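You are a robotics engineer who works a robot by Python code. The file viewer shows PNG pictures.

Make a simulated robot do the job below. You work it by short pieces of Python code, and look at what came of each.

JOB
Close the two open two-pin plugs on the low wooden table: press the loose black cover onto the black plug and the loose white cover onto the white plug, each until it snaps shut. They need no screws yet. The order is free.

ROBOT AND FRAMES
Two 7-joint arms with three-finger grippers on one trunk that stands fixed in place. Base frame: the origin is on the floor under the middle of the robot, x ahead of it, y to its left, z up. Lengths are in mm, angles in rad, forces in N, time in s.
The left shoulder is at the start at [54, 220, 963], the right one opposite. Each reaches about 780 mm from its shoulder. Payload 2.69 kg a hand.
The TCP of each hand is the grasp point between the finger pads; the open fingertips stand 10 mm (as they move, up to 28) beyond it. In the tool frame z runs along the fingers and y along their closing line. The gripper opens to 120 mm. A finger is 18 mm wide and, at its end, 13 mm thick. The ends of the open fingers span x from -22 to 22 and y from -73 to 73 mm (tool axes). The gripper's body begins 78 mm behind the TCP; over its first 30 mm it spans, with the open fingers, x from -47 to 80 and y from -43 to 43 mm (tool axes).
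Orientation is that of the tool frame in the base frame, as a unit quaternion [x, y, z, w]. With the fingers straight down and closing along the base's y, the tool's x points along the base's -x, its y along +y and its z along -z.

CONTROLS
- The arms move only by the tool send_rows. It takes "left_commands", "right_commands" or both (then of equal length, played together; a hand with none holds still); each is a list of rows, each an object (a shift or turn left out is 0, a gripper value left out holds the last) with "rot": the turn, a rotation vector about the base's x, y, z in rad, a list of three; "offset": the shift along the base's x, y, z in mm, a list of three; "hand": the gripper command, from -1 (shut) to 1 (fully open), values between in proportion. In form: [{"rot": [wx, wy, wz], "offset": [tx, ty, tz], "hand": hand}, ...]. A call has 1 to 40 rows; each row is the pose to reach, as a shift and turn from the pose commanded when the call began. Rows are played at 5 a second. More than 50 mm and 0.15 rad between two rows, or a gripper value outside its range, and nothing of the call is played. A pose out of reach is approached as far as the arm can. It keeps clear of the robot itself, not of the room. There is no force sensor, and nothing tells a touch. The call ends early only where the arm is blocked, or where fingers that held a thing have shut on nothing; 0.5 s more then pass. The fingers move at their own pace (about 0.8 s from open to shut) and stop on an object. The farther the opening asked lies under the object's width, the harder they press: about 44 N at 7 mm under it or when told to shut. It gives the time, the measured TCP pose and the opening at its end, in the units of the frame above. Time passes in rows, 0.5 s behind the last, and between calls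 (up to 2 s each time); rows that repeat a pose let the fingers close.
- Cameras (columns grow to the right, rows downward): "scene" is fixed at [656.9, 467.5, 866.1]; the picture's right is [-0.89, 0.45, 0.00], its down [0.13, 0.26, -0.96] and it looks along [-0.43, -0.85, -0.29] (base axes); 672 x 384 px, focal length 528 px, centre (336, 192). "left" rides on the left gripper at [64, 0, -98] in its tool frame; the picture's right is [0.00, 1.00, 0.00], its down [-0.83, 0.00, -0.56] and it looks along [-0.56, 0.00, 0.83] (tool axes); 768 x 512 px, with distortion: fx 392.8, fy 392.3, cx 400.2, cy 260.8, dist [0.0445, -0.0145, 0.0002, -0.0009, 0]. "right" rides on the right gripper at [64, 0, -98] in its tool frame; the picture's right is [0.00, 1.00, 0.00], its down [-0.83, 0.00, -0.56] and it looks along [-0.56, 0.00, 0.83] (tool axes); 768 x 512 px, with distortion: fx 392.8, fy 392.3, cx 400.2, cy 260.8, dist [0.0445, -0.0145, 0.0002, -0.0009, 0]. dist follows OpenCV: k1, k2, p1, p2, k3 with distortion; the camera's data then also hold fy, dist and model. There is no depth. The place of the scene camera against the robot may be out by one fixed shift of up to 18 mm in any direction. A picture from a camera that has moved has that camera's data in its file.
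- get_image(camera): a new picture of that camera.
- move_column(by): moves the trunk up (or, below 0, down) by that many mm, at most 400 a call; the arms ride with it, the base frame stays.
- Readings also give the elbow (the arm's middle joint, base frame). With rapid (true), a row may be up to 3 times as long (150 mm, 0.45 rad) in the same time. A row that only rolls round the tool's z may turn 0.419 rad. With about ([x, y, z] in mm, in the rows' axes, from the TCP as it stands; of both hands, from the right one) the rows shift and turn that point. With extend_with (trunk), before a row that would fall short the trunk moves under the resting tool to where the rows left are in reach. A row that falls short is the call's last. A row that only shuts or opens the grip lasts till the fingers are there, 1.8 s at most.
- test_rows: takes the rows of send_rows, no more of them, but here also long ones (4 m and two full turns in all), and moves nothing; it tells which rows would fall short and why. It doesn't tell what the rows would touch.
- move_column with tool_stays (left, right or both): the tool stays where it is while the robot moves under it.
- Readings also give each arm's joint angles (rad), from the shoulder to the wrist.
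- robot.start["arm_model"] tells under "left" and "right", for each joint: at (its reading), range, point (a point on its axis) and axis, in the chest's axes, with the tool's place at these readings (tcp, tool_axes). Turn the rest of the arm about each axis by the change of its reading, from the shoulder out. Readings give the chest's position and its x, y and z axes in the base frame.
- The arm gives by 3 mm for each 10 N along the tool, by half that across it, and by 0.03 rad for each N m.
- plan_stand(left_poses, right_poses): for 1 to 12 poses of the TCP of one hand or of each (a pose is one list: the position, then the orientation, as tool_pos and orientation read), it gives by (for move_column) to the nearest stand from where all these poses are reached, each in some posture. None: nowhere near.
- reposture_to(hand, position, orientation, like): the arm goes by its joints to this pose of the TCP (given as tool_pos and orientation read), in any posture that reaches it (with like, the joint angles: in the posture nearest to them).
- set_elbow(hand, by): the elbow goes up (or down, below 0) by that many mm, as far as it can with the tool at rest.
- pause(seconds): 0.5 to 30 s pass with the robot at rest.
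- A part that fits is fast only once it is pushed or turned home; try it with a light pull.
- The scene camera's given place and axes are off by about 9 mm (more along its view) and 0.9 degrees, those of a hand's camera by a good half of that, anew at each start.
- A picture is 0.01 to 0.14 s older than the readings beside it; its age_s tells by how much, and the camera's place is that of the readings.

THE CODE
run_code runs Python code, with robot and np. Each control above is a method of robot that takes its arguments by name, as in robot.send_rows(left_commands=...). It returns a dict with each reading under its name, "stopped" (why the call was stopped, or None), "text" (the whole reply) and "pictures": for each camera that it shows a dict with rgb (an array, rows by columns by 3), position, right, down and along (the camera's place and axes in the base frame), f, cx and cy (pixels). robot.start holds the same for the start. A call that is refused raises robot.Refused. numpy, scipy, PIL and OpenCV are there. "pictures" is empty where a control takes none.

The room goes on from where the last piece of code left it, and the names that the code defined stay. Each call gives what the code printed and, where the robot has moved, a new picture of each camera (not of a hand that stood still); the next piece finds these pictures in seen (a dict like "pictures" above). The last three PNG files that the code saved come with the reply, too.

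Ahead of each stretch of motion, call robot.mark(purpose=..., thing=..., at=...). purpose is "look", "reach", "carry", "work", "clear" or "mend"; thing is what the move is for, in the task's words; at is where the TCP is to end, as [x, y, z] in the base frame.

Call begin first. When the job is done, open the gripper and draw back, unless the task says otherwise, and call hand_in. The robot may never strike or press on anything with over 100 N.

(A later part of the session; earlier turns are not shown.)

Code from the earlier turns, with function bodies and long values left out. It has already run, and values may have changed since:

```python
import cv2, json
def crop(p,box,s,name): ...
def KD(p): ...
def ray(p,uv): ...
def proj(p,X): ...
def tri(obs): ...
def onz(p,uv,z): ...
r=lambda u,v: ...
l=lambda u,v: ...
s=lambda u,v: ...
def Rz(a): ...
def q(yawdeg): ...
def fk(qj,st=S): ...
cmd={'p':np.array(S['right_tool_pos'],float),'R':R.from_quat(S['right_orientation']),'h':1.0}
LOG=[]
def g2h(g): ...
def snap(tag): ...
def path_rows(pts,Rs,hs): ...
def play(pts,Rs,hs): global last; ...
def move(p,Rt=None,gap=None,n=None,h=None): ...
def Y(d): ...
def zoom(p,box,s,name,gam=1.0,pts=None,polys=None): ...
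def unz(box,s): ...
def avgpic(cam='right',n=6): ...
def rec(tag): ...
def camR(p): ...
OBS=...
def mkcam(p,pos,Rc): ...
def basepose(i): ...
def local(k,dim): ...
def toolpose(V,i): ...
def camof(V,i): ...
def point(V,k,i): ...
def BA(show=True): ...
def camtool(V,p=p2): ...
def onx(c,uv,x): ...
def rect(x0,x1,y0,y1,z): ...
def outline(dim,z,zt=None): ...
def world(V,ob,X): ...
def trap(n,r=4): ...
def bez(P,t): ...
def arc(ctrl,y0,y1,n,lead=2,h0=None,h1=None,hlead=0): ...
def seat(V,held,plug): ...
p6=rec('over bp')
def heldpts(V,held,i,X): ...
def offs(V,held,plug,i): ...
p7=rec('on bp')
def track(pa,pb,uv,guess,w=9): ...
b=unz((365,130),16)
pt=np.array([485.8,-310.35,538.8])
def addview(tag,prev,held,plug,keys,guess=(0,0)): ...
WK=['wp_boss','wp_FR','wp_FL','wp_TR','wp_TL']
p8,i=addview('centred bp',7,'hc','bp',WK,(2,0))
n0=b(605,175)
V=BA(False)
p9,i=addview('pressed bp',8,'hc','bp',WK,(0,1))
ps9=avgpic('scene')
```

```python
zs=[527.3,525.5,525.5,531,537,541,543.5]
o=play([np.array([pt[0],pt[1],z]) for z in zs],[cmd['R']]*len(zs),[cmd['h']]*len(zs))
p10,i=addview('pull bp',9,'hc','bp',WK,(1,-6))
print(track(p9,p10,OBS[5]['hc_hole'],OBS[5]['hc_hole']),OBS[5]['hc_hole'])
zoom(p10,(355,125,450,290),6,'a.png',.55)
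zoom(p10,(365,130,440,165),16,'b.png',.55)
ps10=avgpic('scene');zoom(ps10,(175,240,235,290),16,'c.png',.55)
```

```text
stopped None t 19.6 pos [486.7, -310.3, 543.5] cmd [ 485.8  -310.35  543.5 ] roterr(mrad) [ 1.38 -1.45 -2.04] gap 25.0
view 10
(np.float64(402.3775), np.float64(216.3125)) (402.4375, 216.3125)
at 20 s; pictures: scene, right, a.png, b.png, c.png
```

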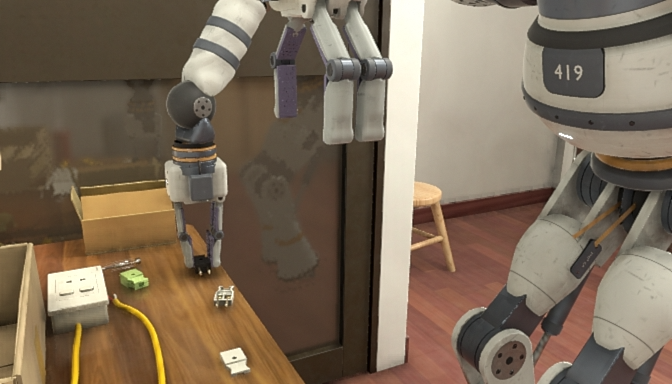

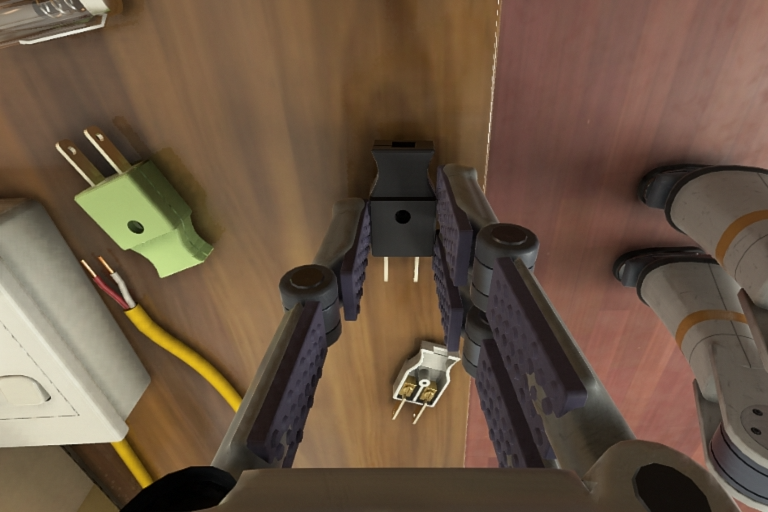

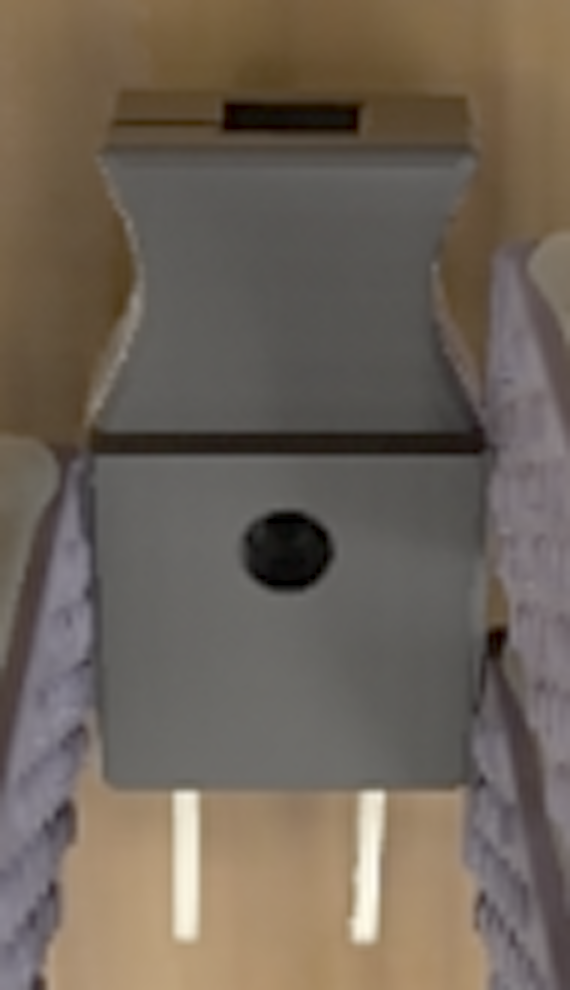

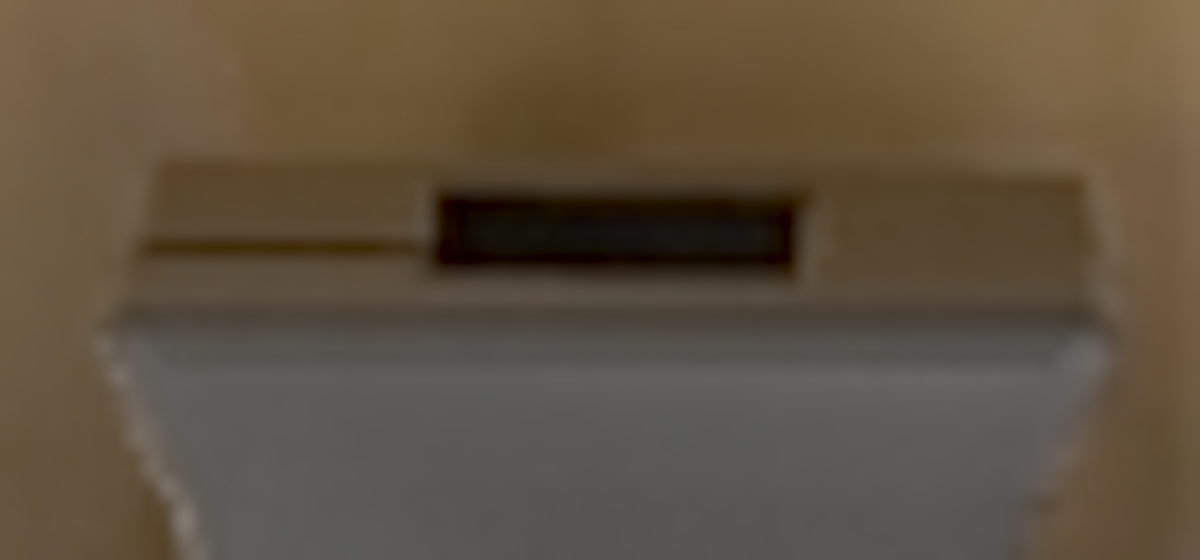

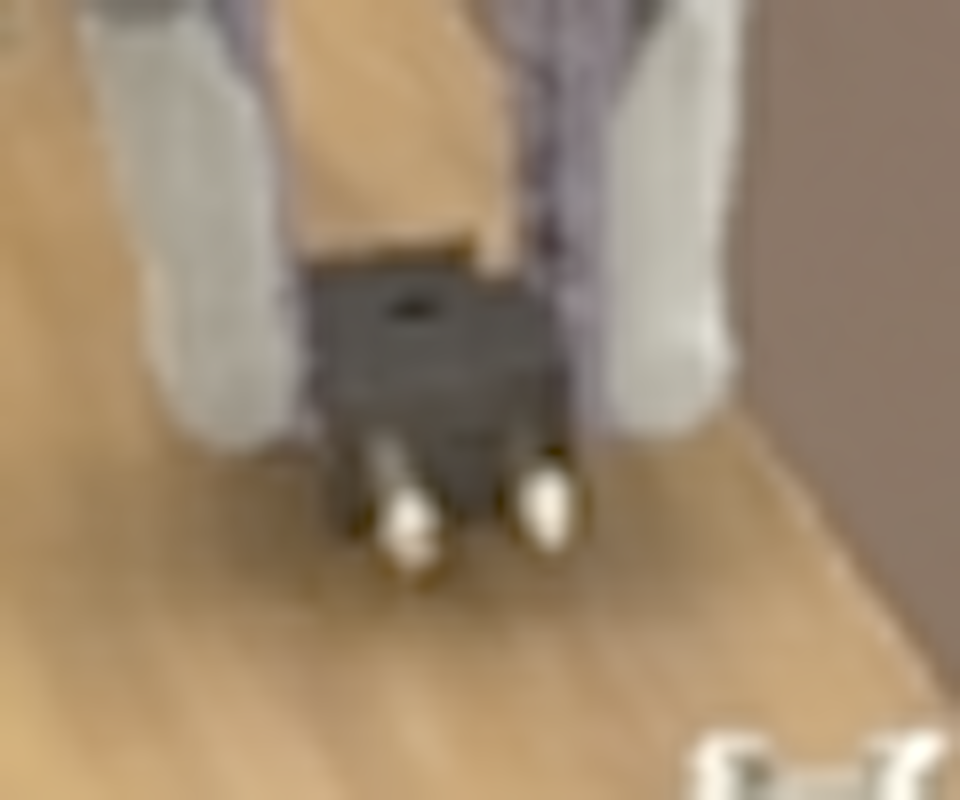

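```python
robot.mark(purpose='carry',thing='closed black plug',at=[485.5,-310.4,537.7])
pd=np.array([485.5,-310.4,537.7])
o=play([pd+[0,0,3.5],pd+[0,0,1.2],pd],[cmd['R']]*3,[cmd['h']]*3)
robot.mark(purpose='clear',thing='closed black plug',at=pd.tolist())
o=play([pd],[cmd['R']],[g2h(38)])
A=arc([[485.5,-310.4,595],[500,-120,580],[509.8,-57,575],[509.8,-57,546]],87.2,-90,27,lead=3)
print(np.array(A[0]))
tr=robot.test_rows(right_commands=path_rows(*A))['text'];print(tr)
if 'every row is in reach' in tr and o['right_finger_gap']>34:
    robot.mark(purpose='reach',thing='loose white cover',at=[509.8,-57,529.5])
    o=play(*A)
    p11=rec('hover wc')
    zoom(p11,(350,115,450,250),8,'a.png',1.3)
    zoom(p11,(300,340,420,470),8,'b.png',.8)
```

```text
stopped None t 20.4 pos [485.1, -312.0, 539.5] cmd [ 485.5 -310.4  537.7] roterr(mrad) [ 0.    0.   -2.04] gap 25.0
stopped None t 21.2 pos [484.8, -312.5, 538.2] cmd [ 485.5 -310.4  537.7] roterr(mrad) [-0.07 -2.83 -2.04] gap 37.7
[[ 485.52 -310.08  541.43]
 [ 485.72 -307.52  548.44]
 [ 486.31 -300.03  556.74]
 [ 487.07 -290.47  562.58]
 [ 487.91 -280.08  566.81]
 [ 488.8  -269.32  569.97]
 [ 489.71 -258.37  572.39]
 [ 490.64 -247.31  574.25]
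 [ 491.6  -236.18  575.66]
 [ 492.57 -225.02  576.72]
 [ 493.55 -213.83  577.48]
 [ 494.55 -202.63  577.96]
 [ 495.57 -191.43  578.21]
 [ 496.61 -180.22  578.23]
 [ 497.66 -169.02  578.04]
 [ 498.72 -157.82  577.64]
 [ 499.81 -146.63  577.03]
 [ 500.92 -135.46  576.19]
 [ 502.04 -124.32  575.1 ]
 [ 503.2  -113.21  573.72]
 [ 504.38 -102.15  571.98]
 [ 505.58  -91.19  569.75]
 [ 506.82  -80.39  566.83]
 [ 508.07  -70.    562.71]
 [ 509.24  -60.96  556.23]
 [ 509.74  -57.43  549.72]
 [ 509.8   -57.    546.  ]]
every row is in reach
stopped None t 27.1 pos [509.9, -57.7, 545.6] cmd [509.8 -57.  546. ] roterr(mrad) [ 1.41  1.41 -0.  ] gap 37.7
view 11
at 27 s; pictures: scene, right, a.png, b.png
```

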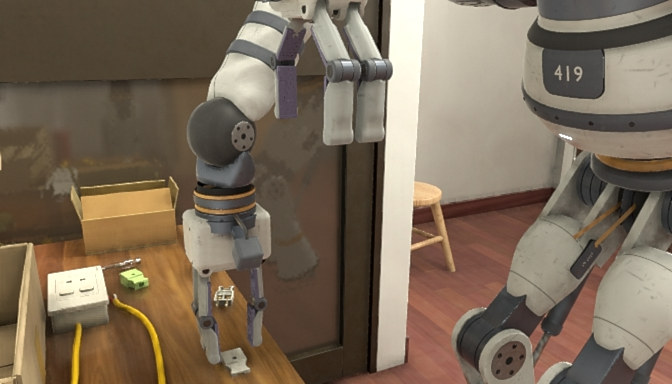

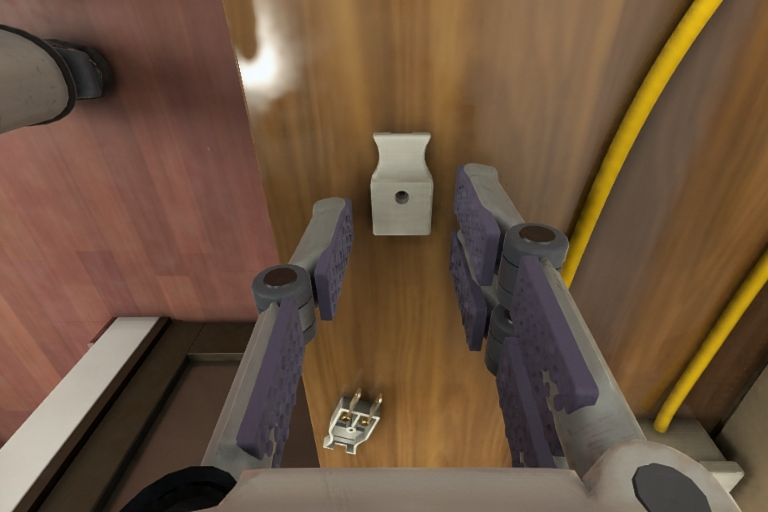

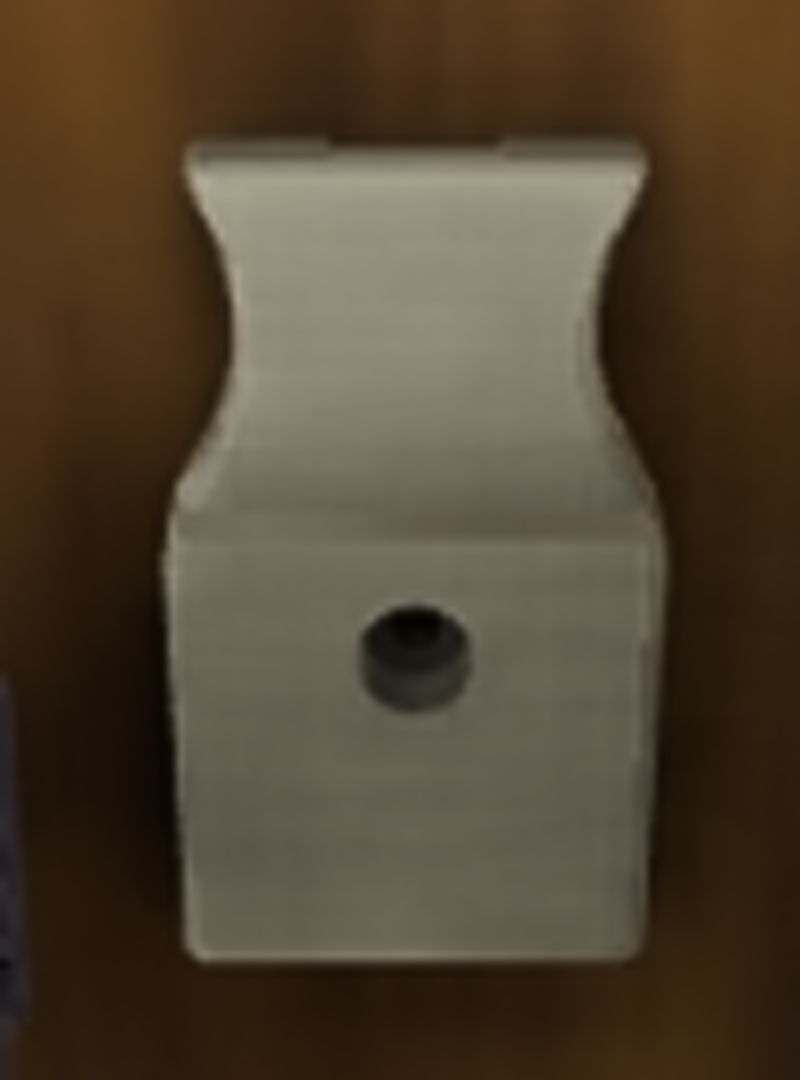

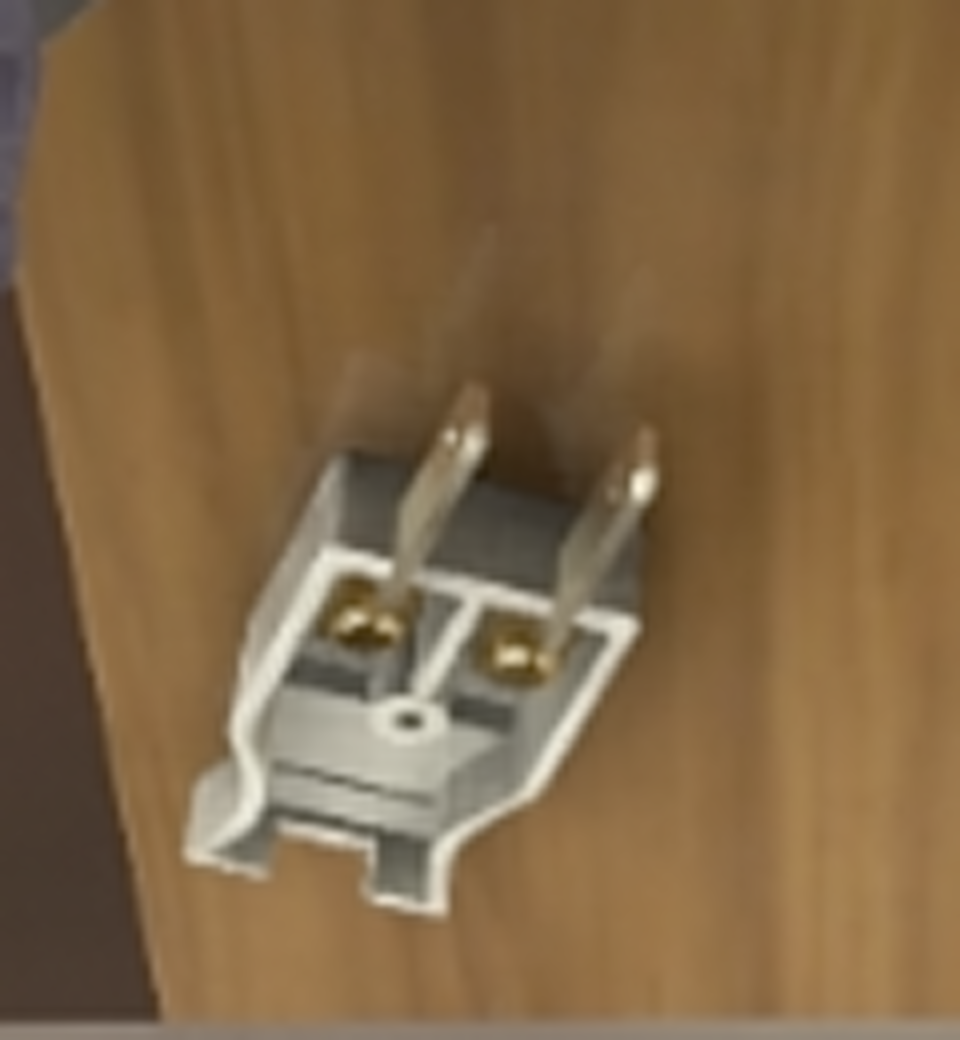

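```python
a=unz((350,115),8);c=unz((300,340),8)
for i in (8,9,10): OBS.pop(i,None)
OBS[11]={'wc_hole':a(415,659),'wc_FR':a(183,965),'wc_FL':a(648,965),'wc_SR':a(161,540),'wc_SL':a(668,540),'wc_TR':a(180,163),'wc_TL':a(653,164),'wc_TRb':a(188,137),'wc_TLb':a(645,137),
 'wp_boss':c(409,719),'wp_FL':c(326,543),'wp_FR':c(645,620),'wp_TL':c(181,861),'wp_TR':c(446,918),'wp_FLb':c(342,450),'wp_FRb':c(648,517)}
V=BA()
o_=V['wc'];tg=np.array([o_[0],o_[1],0])+Rz(o_[2]).apply([4.2,0,0]);print(tg,np.degrees(o_[2]),toolpose(V,11)[0])
print(seat(V,'hc','wp')[0],np.degrees(V['wp'][2]))
```

```text
0 rms 0.35 {'bp_FR': [-0.4, 1.0]}
1 rms 0.42 {}
2 rms 0.36 {'T2_f0': [-1.0, 0.2]}
3 rms 0.39 {'wp_TL': [-1.4, -0.4]}
5 rms 0.4 {'wc_FL': [0.3, 1.2]}
6 rms 0.37 {}
7 rms 0.45 {'bp_TR': [-1.1, 0.0]}
11 rms 0.34 {}
left rms 0.45 {}
scene rms 0.4 {}
he [ 7.747 -1.187 -6.001 -0.003 -0.002  0.   ] +- [0.4   0.224 1.261 0.002 0.001 0.002]
left [ 1.588 -0.893 -6.072 -0.001  0.003  0.003] +- [1.716 1.352 1.757 0.003 0.004 0.002]
scene [-11.623   1.648  -6.839  -0.003   0.009  -0.004] +- [3.55  3.274 4.808 0.005 0.006 0.004]
bc [ 509.803 -132.676   -1.57 ] +- [0.233 0.298 0.003]
wc [509.655 -52.796  -1.574] +- [0.316 0.403 0.004]
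bp [ 484.468 -315.001    1.529] +- [0.249 0.268 0.003]
wp [ 478.742 -207.123    1.194] +- [0.192 0.202 0.003]
zt [497.25] +- [1.272]
dim [17.935 12.337  6.39  23.931 10.839  8.752  6.487  4.186] +- [0.076 0.05  0.077 0.088 0.048 0.167 0.171 0.234]
fin [ 29.72    9.274  21.741 -20.573  34.924  10.499] +- [1.383 0.203 0.217 1.365 0.261 0.475]
hc [ 4.113  0.025 32.666 -0.004  0.003 -0.001] +- [0.321 0.108 1.224 0.008 0.007 0.003]
v0 [ 0.033  0.116  0.059 -0.001 -0.    -0.   ] +- [0.37  0.359 0.394 0.002 0.002 0.001]
v1 [ 0.254 -0.551 -0.163  0.001 -0.001 -0.001] +- [0.301 0.312 0.299 0.002 0.002 0.001]
v2 [-0.133  0.336 -0.23   0.002 -0.001 -0.001] +- [0.236 0.261 0.289 0.001 0.002 0.001]
v3 [ 0.239  0.103  0.831 -0.001 -0.    -0.001] +- [0.233 0.273 0.292 0.002 0.002 0.001]
v5 [-0.278  0.078 -0.32   0.002 -0.     0.001] +- [0.243 0.271 0.282 0.002 0.002 0.001]
v6 [-0.892 -0.557 -0.228 -0.001  0.001 -0.   ] +- [0.259 0.285 0.313 0.002 0.002 0.001]
v7 [ 0.777  0.354  0.292 -0.    -0.     0.004] +- [0.257 0.284 0.309 0.002 0.002 0.001]
v11 [-0.018  0.136 -0.094 -0.001  0.    -0.001] +- [0.304 0.333 0.319 0.002 0.002 0.001]
[509.64 -57.     0.  ] -90.1633380576258 [510.01 -57.4  545.72]
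[ 480.14 -203.36  538.68] 68.38383549403903
at 27 s; pictures: none, as the robot has not moved
```

```python
pg=np.array([509.6,-56.8,529.3]);p_=cmd['p'].copy()
ss=[.15,.5,.82,.97,1,1,1]
o=play([p_+(pg-p_)*a for a in ss],[Y(-90.1)]*7,[cmd['h']]*4+[g2h(26),g2h(14),g2h(14)])
p12=rec('grip wc')
zoom(p12,(355,135,450,270),8,'a.png',1.1)
```

```text
stopped None t 29.4 pos [510.3, -56.1, 529.6] cmd [509.6 -56.8 529.3] roterr(mrad) [1.42 1.41 1.75] gap 24.6
view 12
at 29 s; pictures: scene, right, a.png
```

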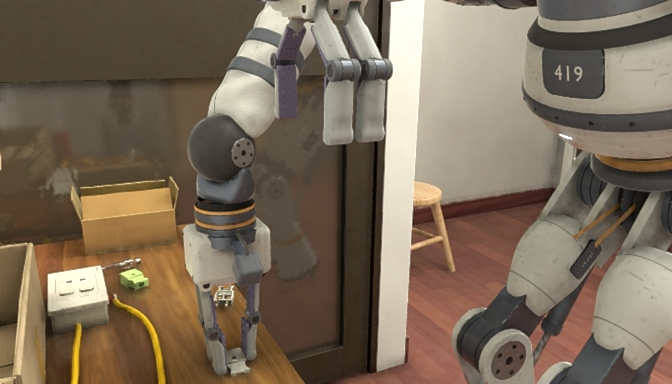

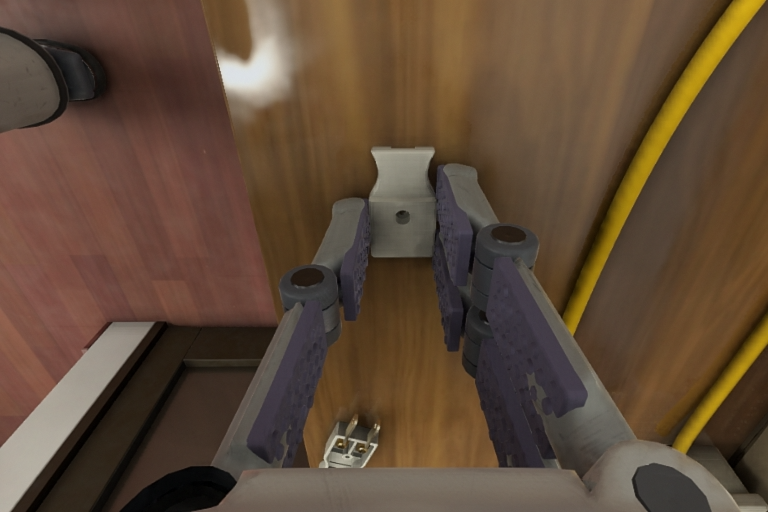

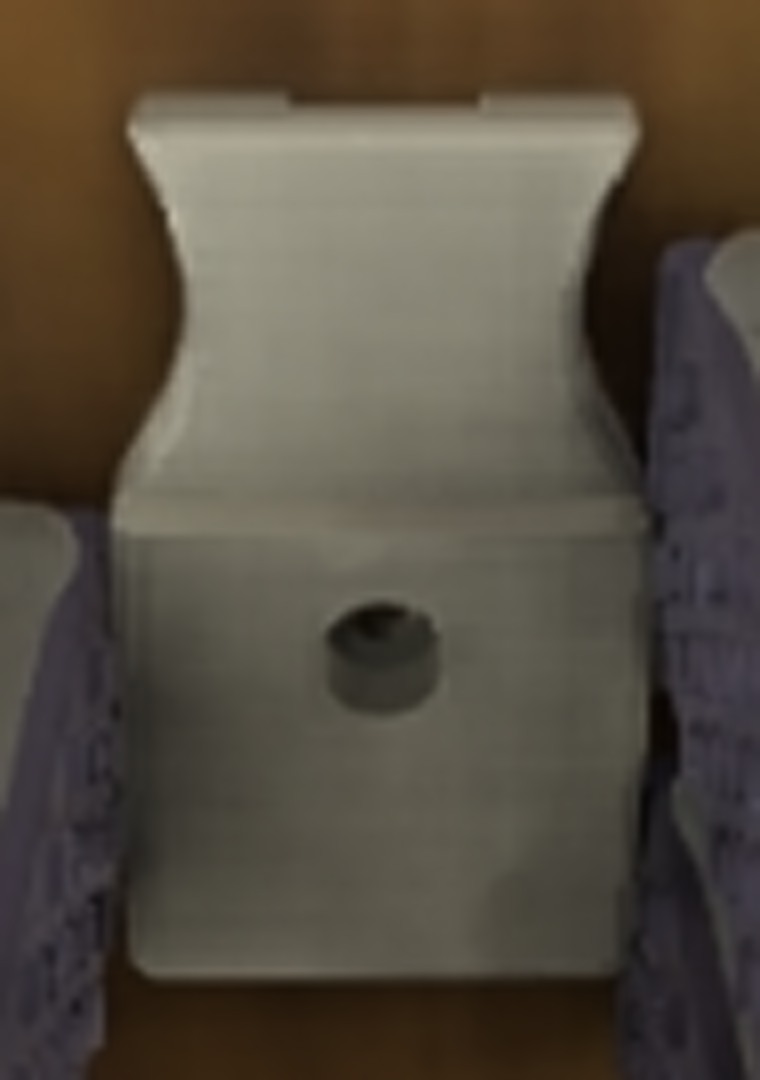

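```python
A=arc([[509.6,-56.8,590],[490,-150,570],[480.4,-203.6,575],[480.4,-203.6,544.7]],-90.1,68.4,24)
print(np.array(A[0])[[0,1,2,3,4,5,-6,-5,-4,-3,-2,-1]])
tr=robot.test_rows(right_commands=path_rows(*A))['text'];print(tr)
if 'every row is in reach' in tr:
    robot.mark(purpose='carry',thing='loose white cover',at=[480.1,-203.6,538.5])
    o=play(*A)
    p13=rec('over wp')
    zoom(p13,(355,125,450,290),6,'a.png',1.1)
    zoom(p13,(365,130,440,165),16,'b.png',1.1)
    ps13=avgpic('scene');zoom(ps13,(180,250,260,320),12,'c.png',.8)
```

```text
[[ 509.58  -56.88  532.08]
 [ 509.45  -57.53  537.59]
 [ 508.94  -59.97  545.53]
 [ 508.04  -64.29  552.58]
 [ 506.81  -70.19  558.32]
 [ 505.38  -77.12  562.71]
 [ 484.52 -181.63  565.93]
 [ 483.05 -189.34  563.1 ]
 [ 481.72 -196.44  558.98]
 [ 480.73 -201.79  552.75]
 [ 480.43 -203.42  547.47]
 [ 480.4  -203.6   544.7 ]]
every row is in reach
stopped None t 34.6 pos [479.3, -203.6, 544.6] cmd [ 480.4 -203.6  544.7] roterr(mrad) [-4.96 -3.37 -0.05] gap 24.6
view 13
at 35 s; pictures: scene, right, a.png, b.png, c.png
```

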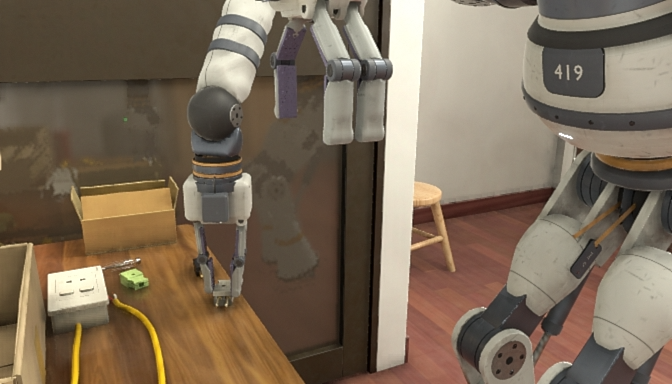

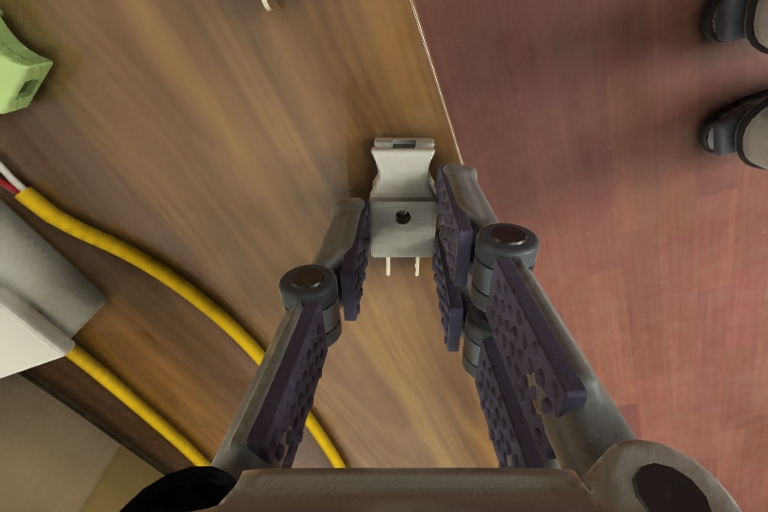

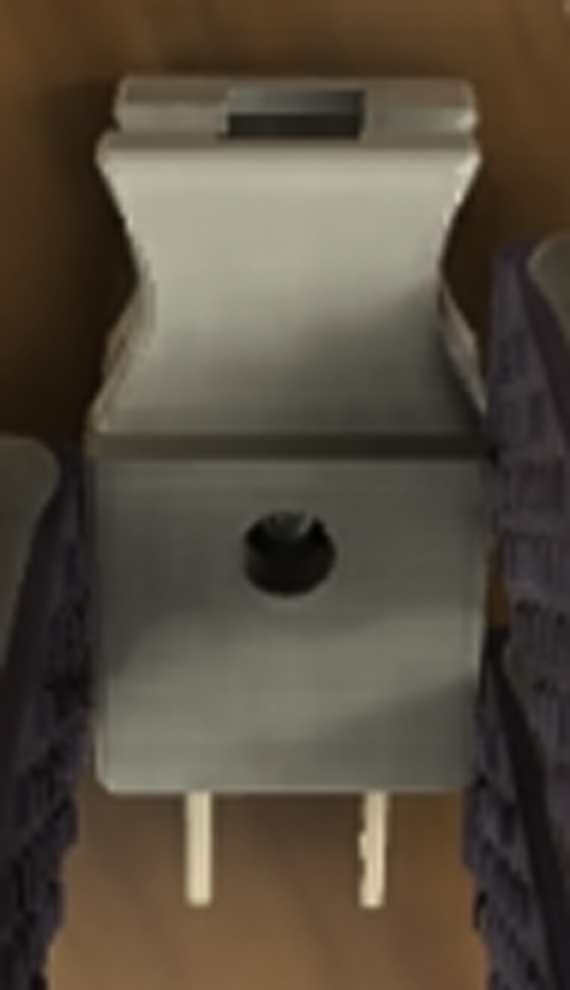

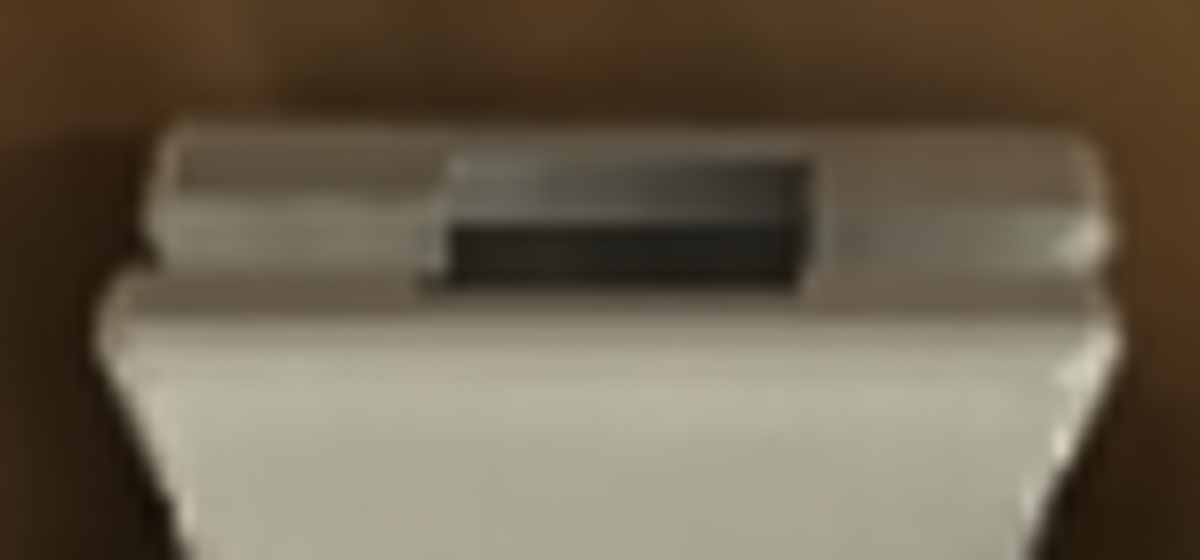

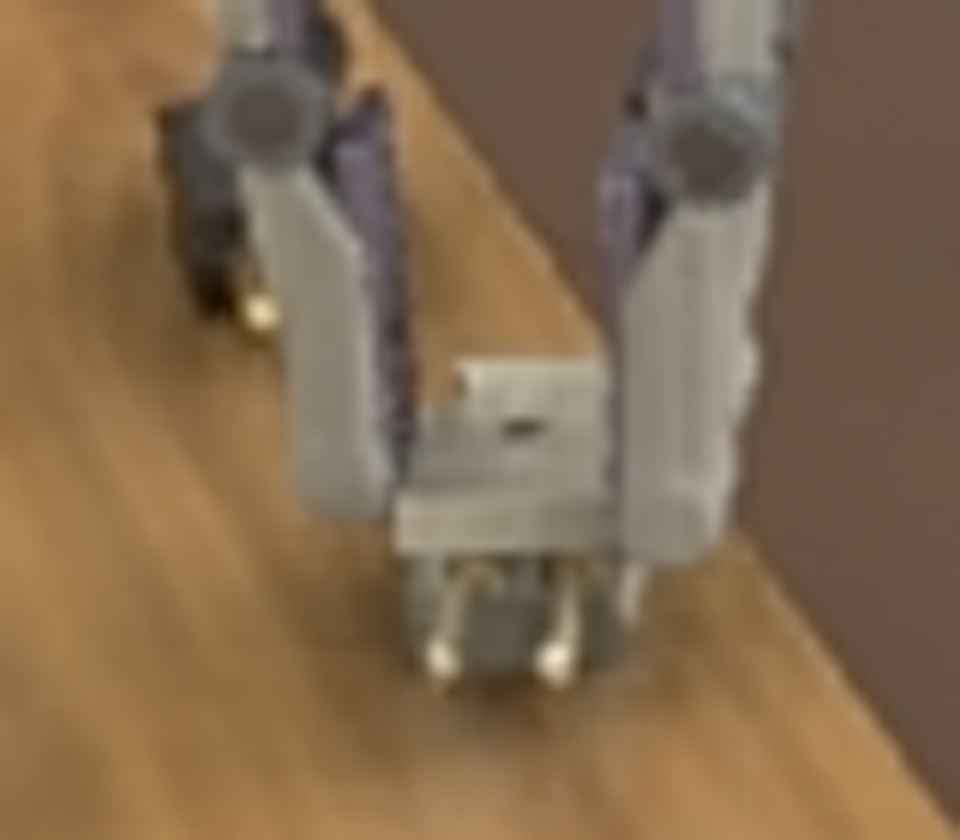

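```python
pt=np.array([480.45,-203.3,538.9])
o=play([pt+[0,0,4.2],pt+[0,0,2.4],pt+[0,0,.9],pt],[Y(67.85)]*4,[cmd['h']]*4)
p14=rec('on wp')
zoom(p14,(355,125,450,290),6,'a.png',1.1)
zoom(p14,(365,130,440,165),16,'b.png',1.1)
ps14=avgpic('scene');zoom(ps14,(180,250,260,320),12,'c.png',.8)
```

```text
stopped None t 35.9 pos [478.8, -206.1, 538.4] cmd [ 480.45 -203.3   538.9 ] roterr(mrad) [-3.86 -5.01  2.34] gap 24.6
view 14
at 36 s; pictures: scene, right, a.png, b.png, c.png
```

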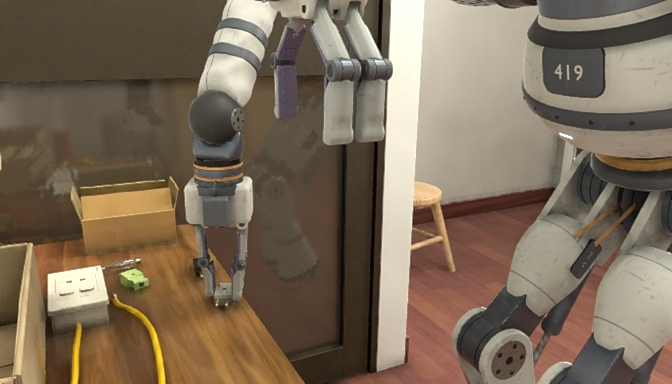

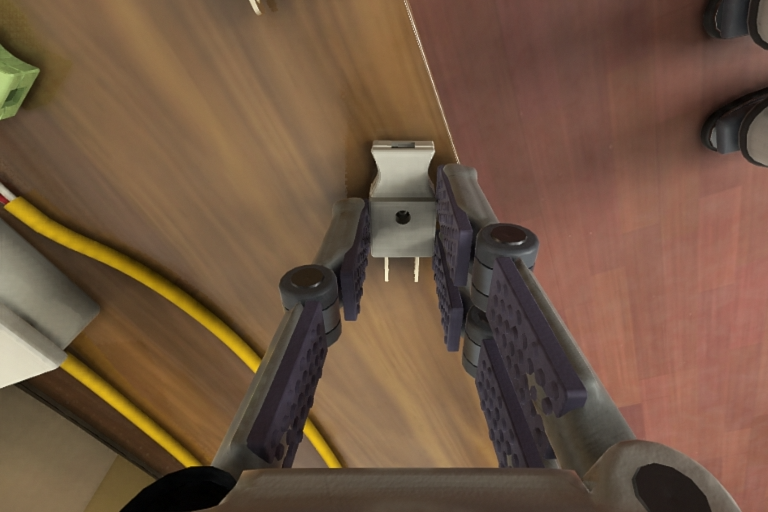

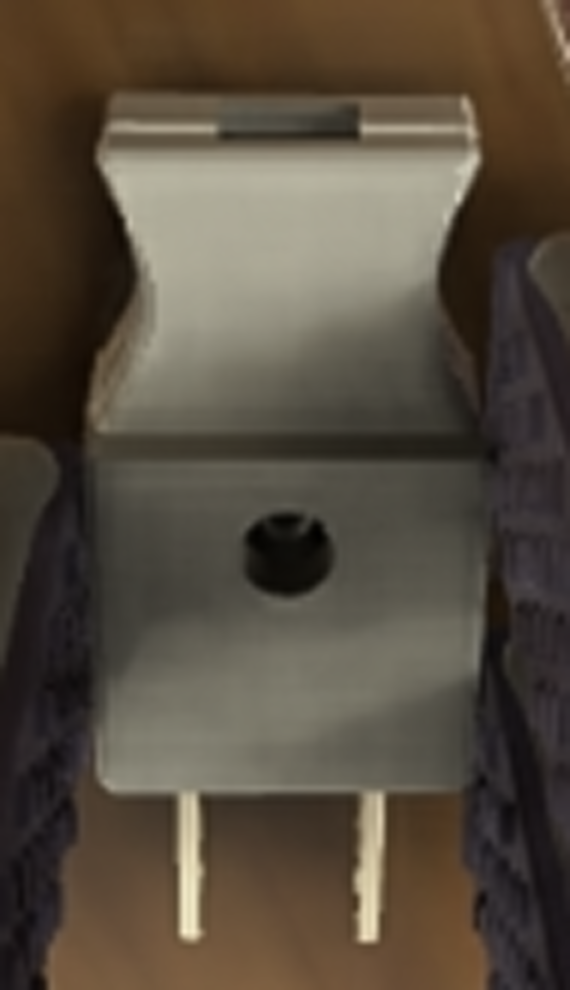

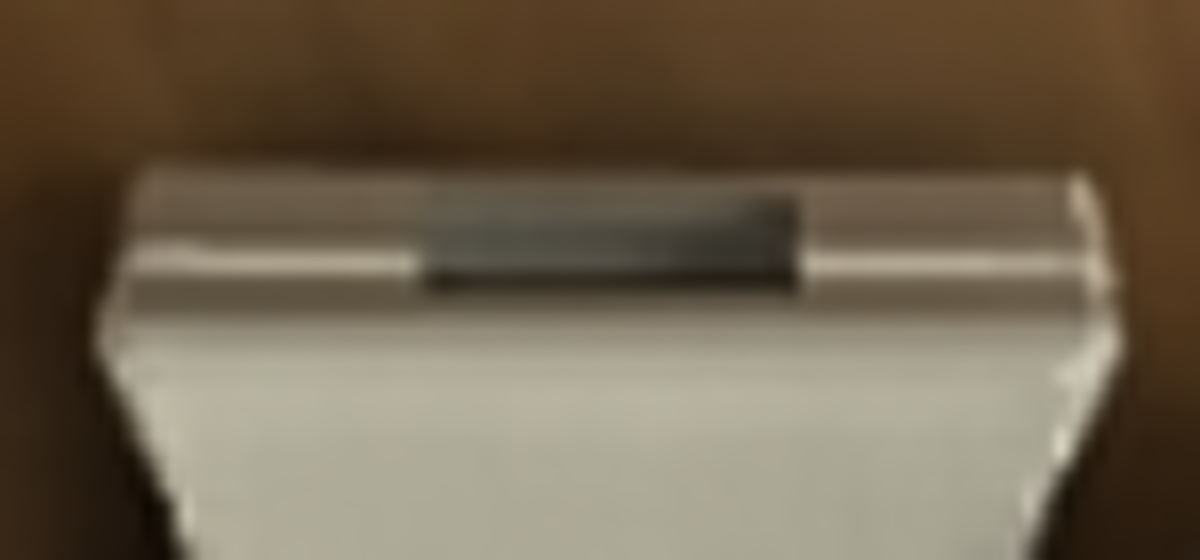

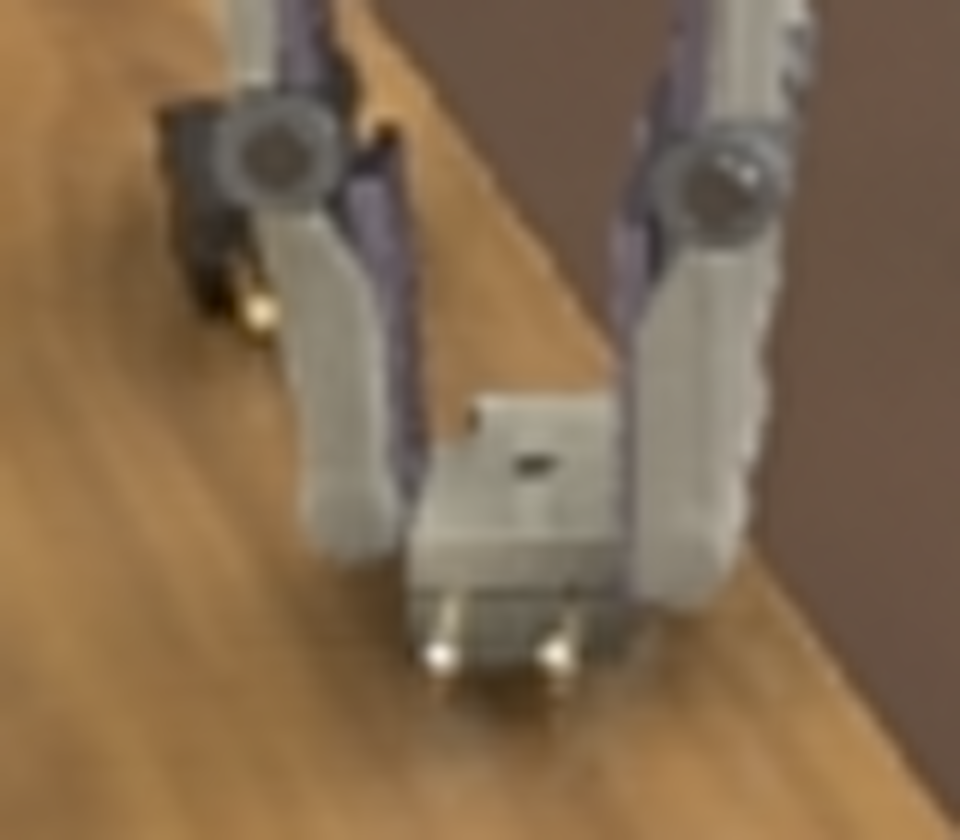

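```python
robot.mark(purpose='work',thing='white cover onto the white plug',at=[480.4,-203.3,538])
zs=[537.4,535.3,533,530.5,528,526,526,531,537,541,543.5]
o=play([np.array([pt[0],pt[1],z]) for z in zs],[cmd['R']]*len(zs),[cmd['h']]*len(zs))
p15=rec('pull wp')
zoom(p15,(355,125,450,290),6,'a.png',1.1)
zoom(p15,(365,130,440,165),16,'b.png',1.1)
ps15=avgpic('scene');zoom(ps15,(180,250,260,320),12,'c.png',.8)
```

```text
stopped None t 38.4 pos [480.4, -202.6, 542.5] cmd [ 480.45 -203.3   543.5 ] roterr(mrad) [-3.86 -5.01  2.34] gap 24.6
view 15
at 38 s; pictures: scene, right, a.png, b.png, c.png
```

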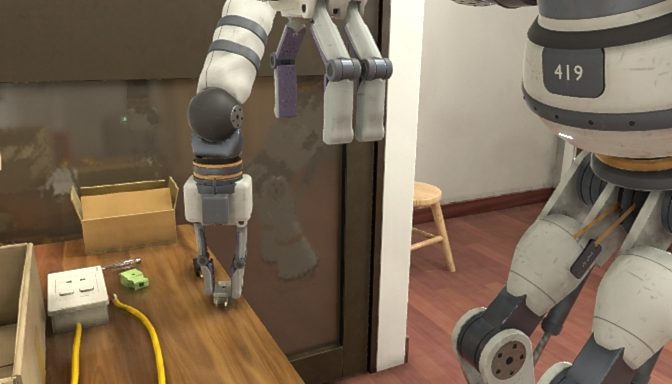

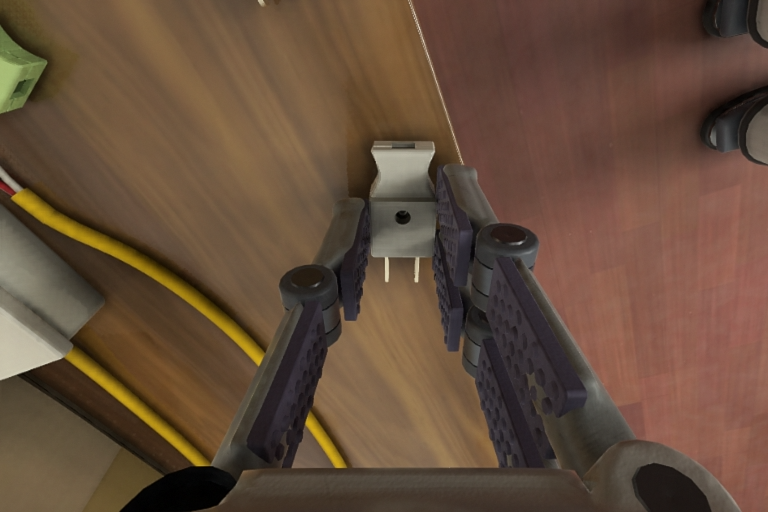

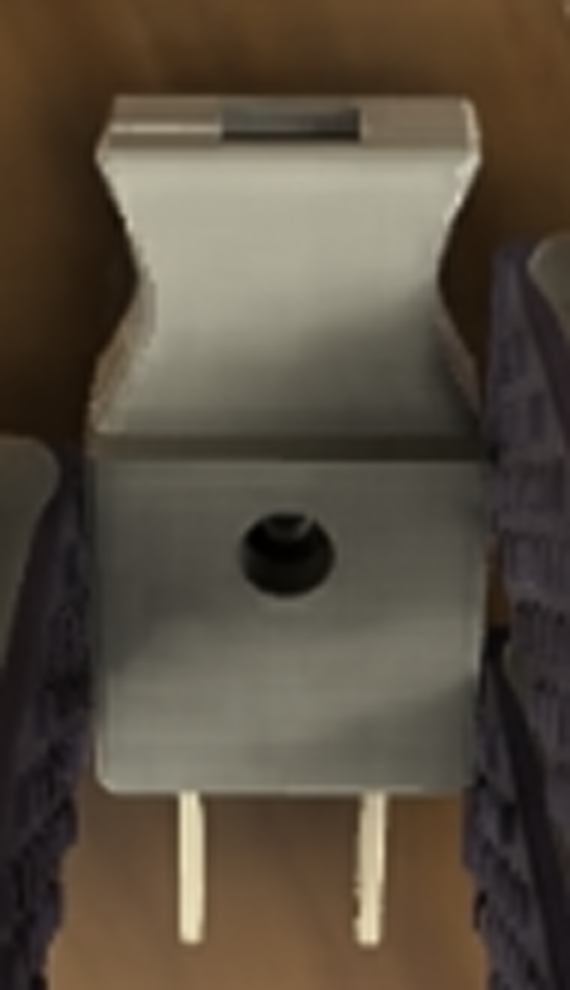

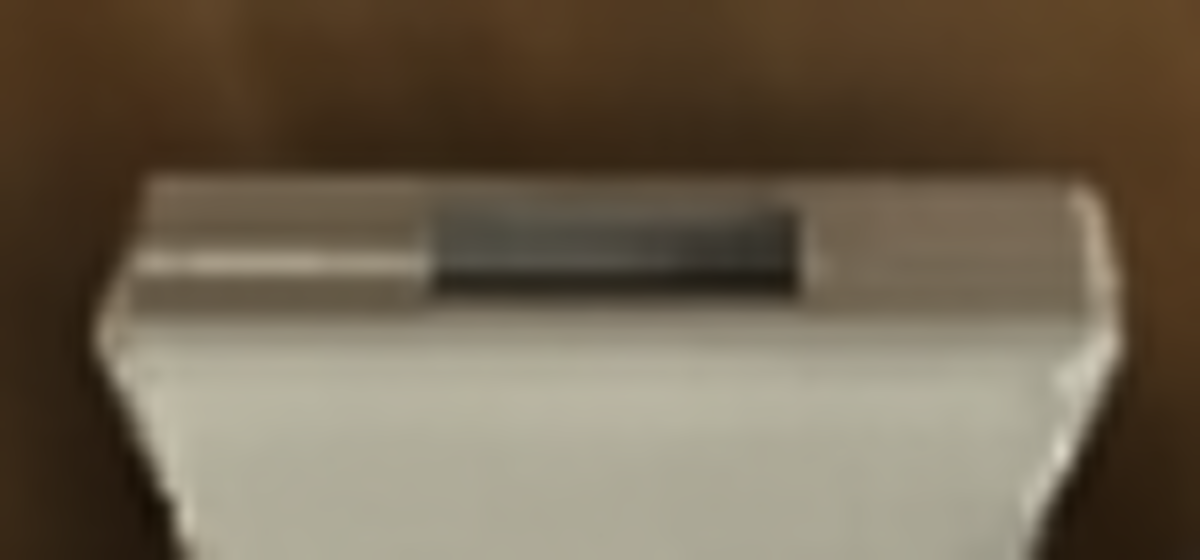

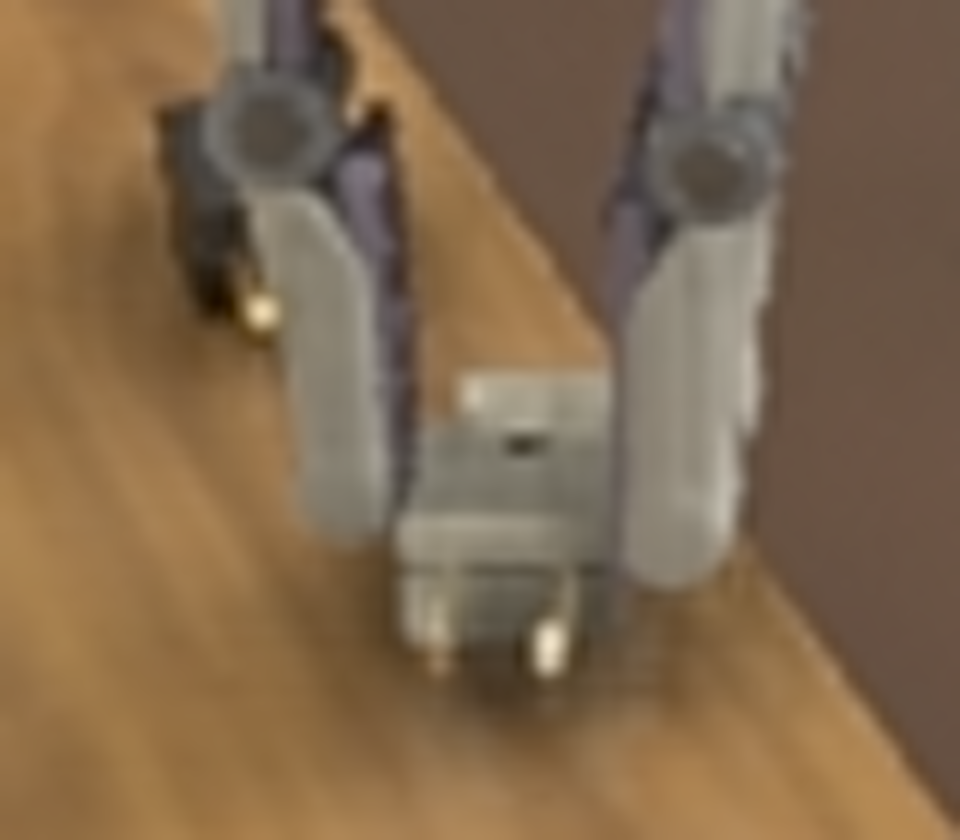

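```python
robot.mark(purpose='carry',thing='closed white plug',at=[480.5,-203.3,537.9])
pd=np.array([480.5,-203.3,537.9])
o=play([pd+[0,0,3.5],pd+[0,0,1.2],pd],[cmd['R']]*3,[cmd['h']]*3)
robot.mark(purpose='clear',thing='closed white plug',at=[440,-260,680])
o=play([pd],[cmd['R']],[g2h(42)])
if o['right_finger_gap']>36:
    A=arc([[480.5,-203.3,620],[440,-260,680]],67.85,40,10,lead=2,h1=1.0)
    o=play(*A)
    p16=rec('end')
    ps16=avgpic('scene');zoom(ps16,(175,245,255,320),12,'c.png',.7)
    zoom(p16,(230,90,480,330),4,'a.png',.75)
```

```text
stopped None t 39.1 pos [479.7, -203.7, 538.3] cmd [ 480.5 -203.3  537.9] roterr(mrad) [-3.86 -5.01  2.34] gap 24.6
stopped None t 39.9 pos [480.1, -204.1, 537.9] cmd [ 480.5 -203.3  537.9] roterr(mrad) [-2.78  0.54  2.34] gap 42.3
stopped None t 42.3 pos [439.0, -260.9, 681.7] cmd [ 440. -260.  680.] roterr(mrad) [ 5.81 -4.27  2.32] gap 120.3
view 16
at 42 s; pictures: scene, right, c.png, a.png
```

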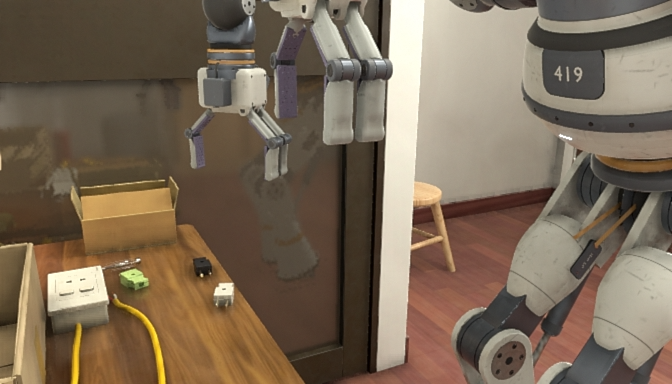

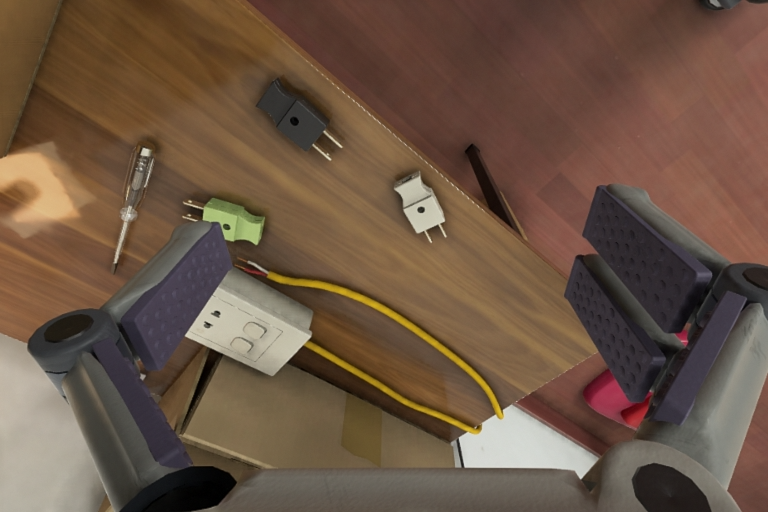

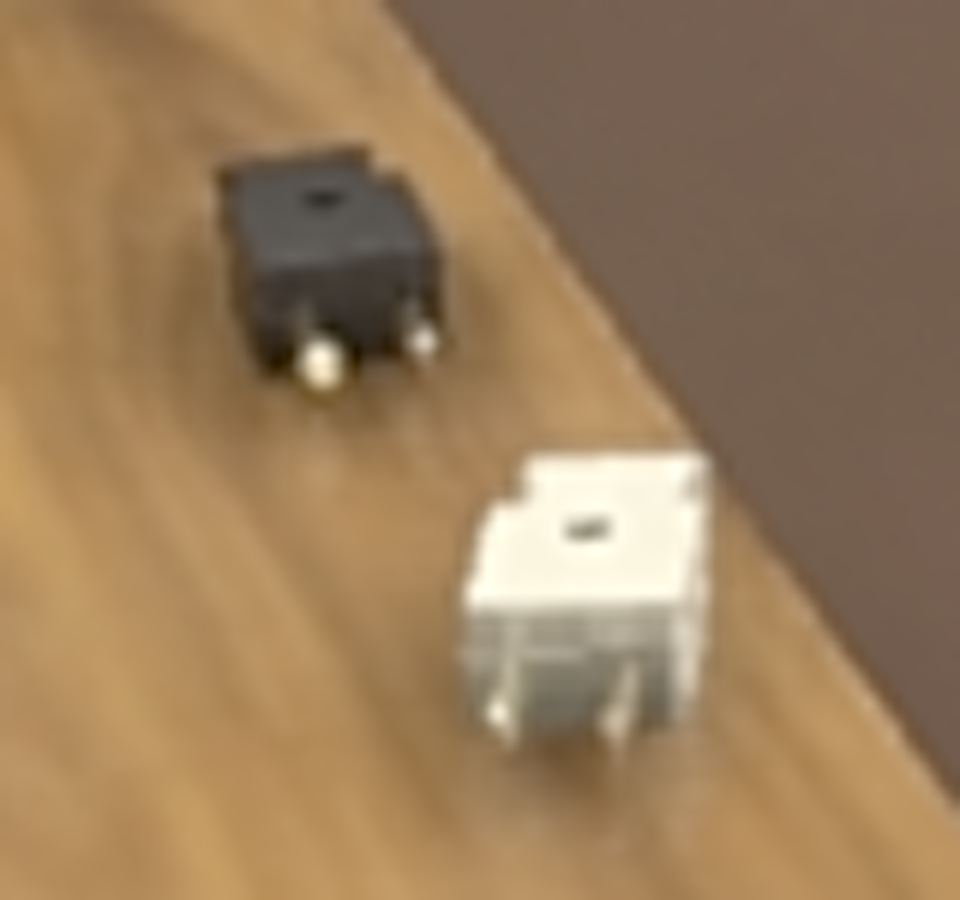

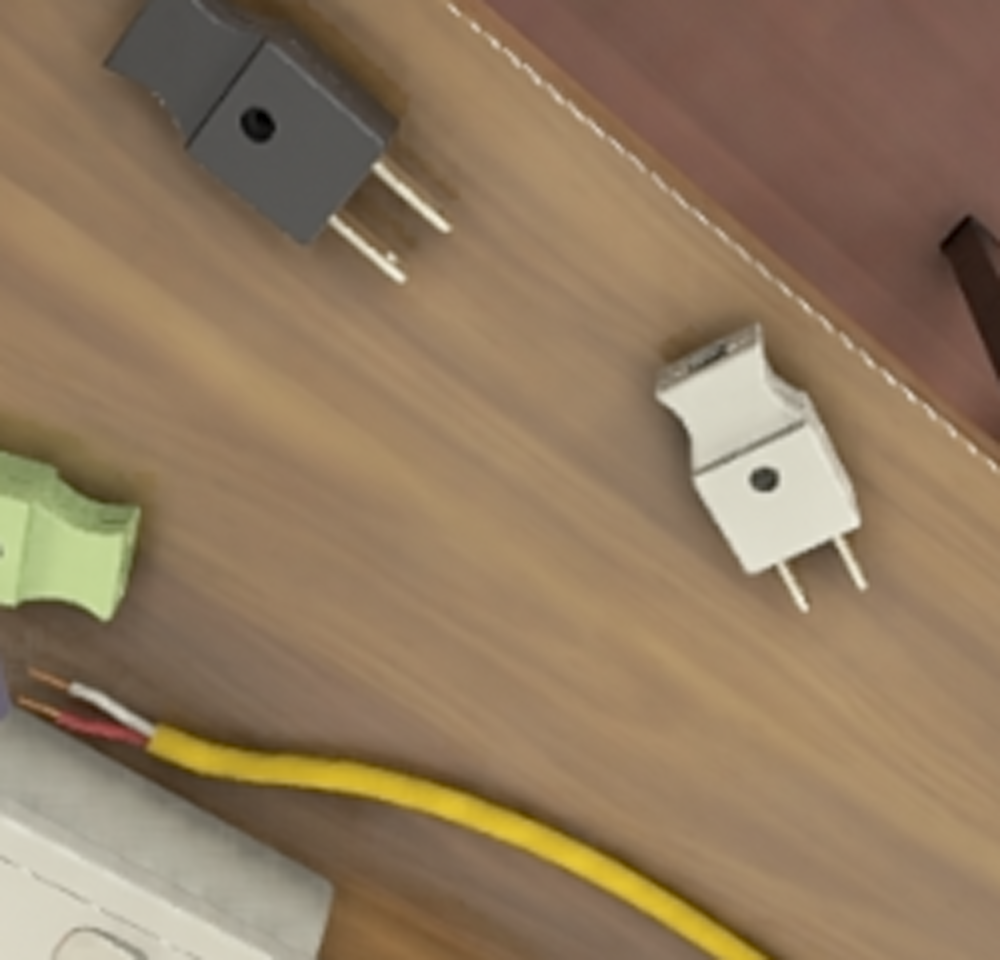

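Request:
hand_in()

```text
Handed in.
```

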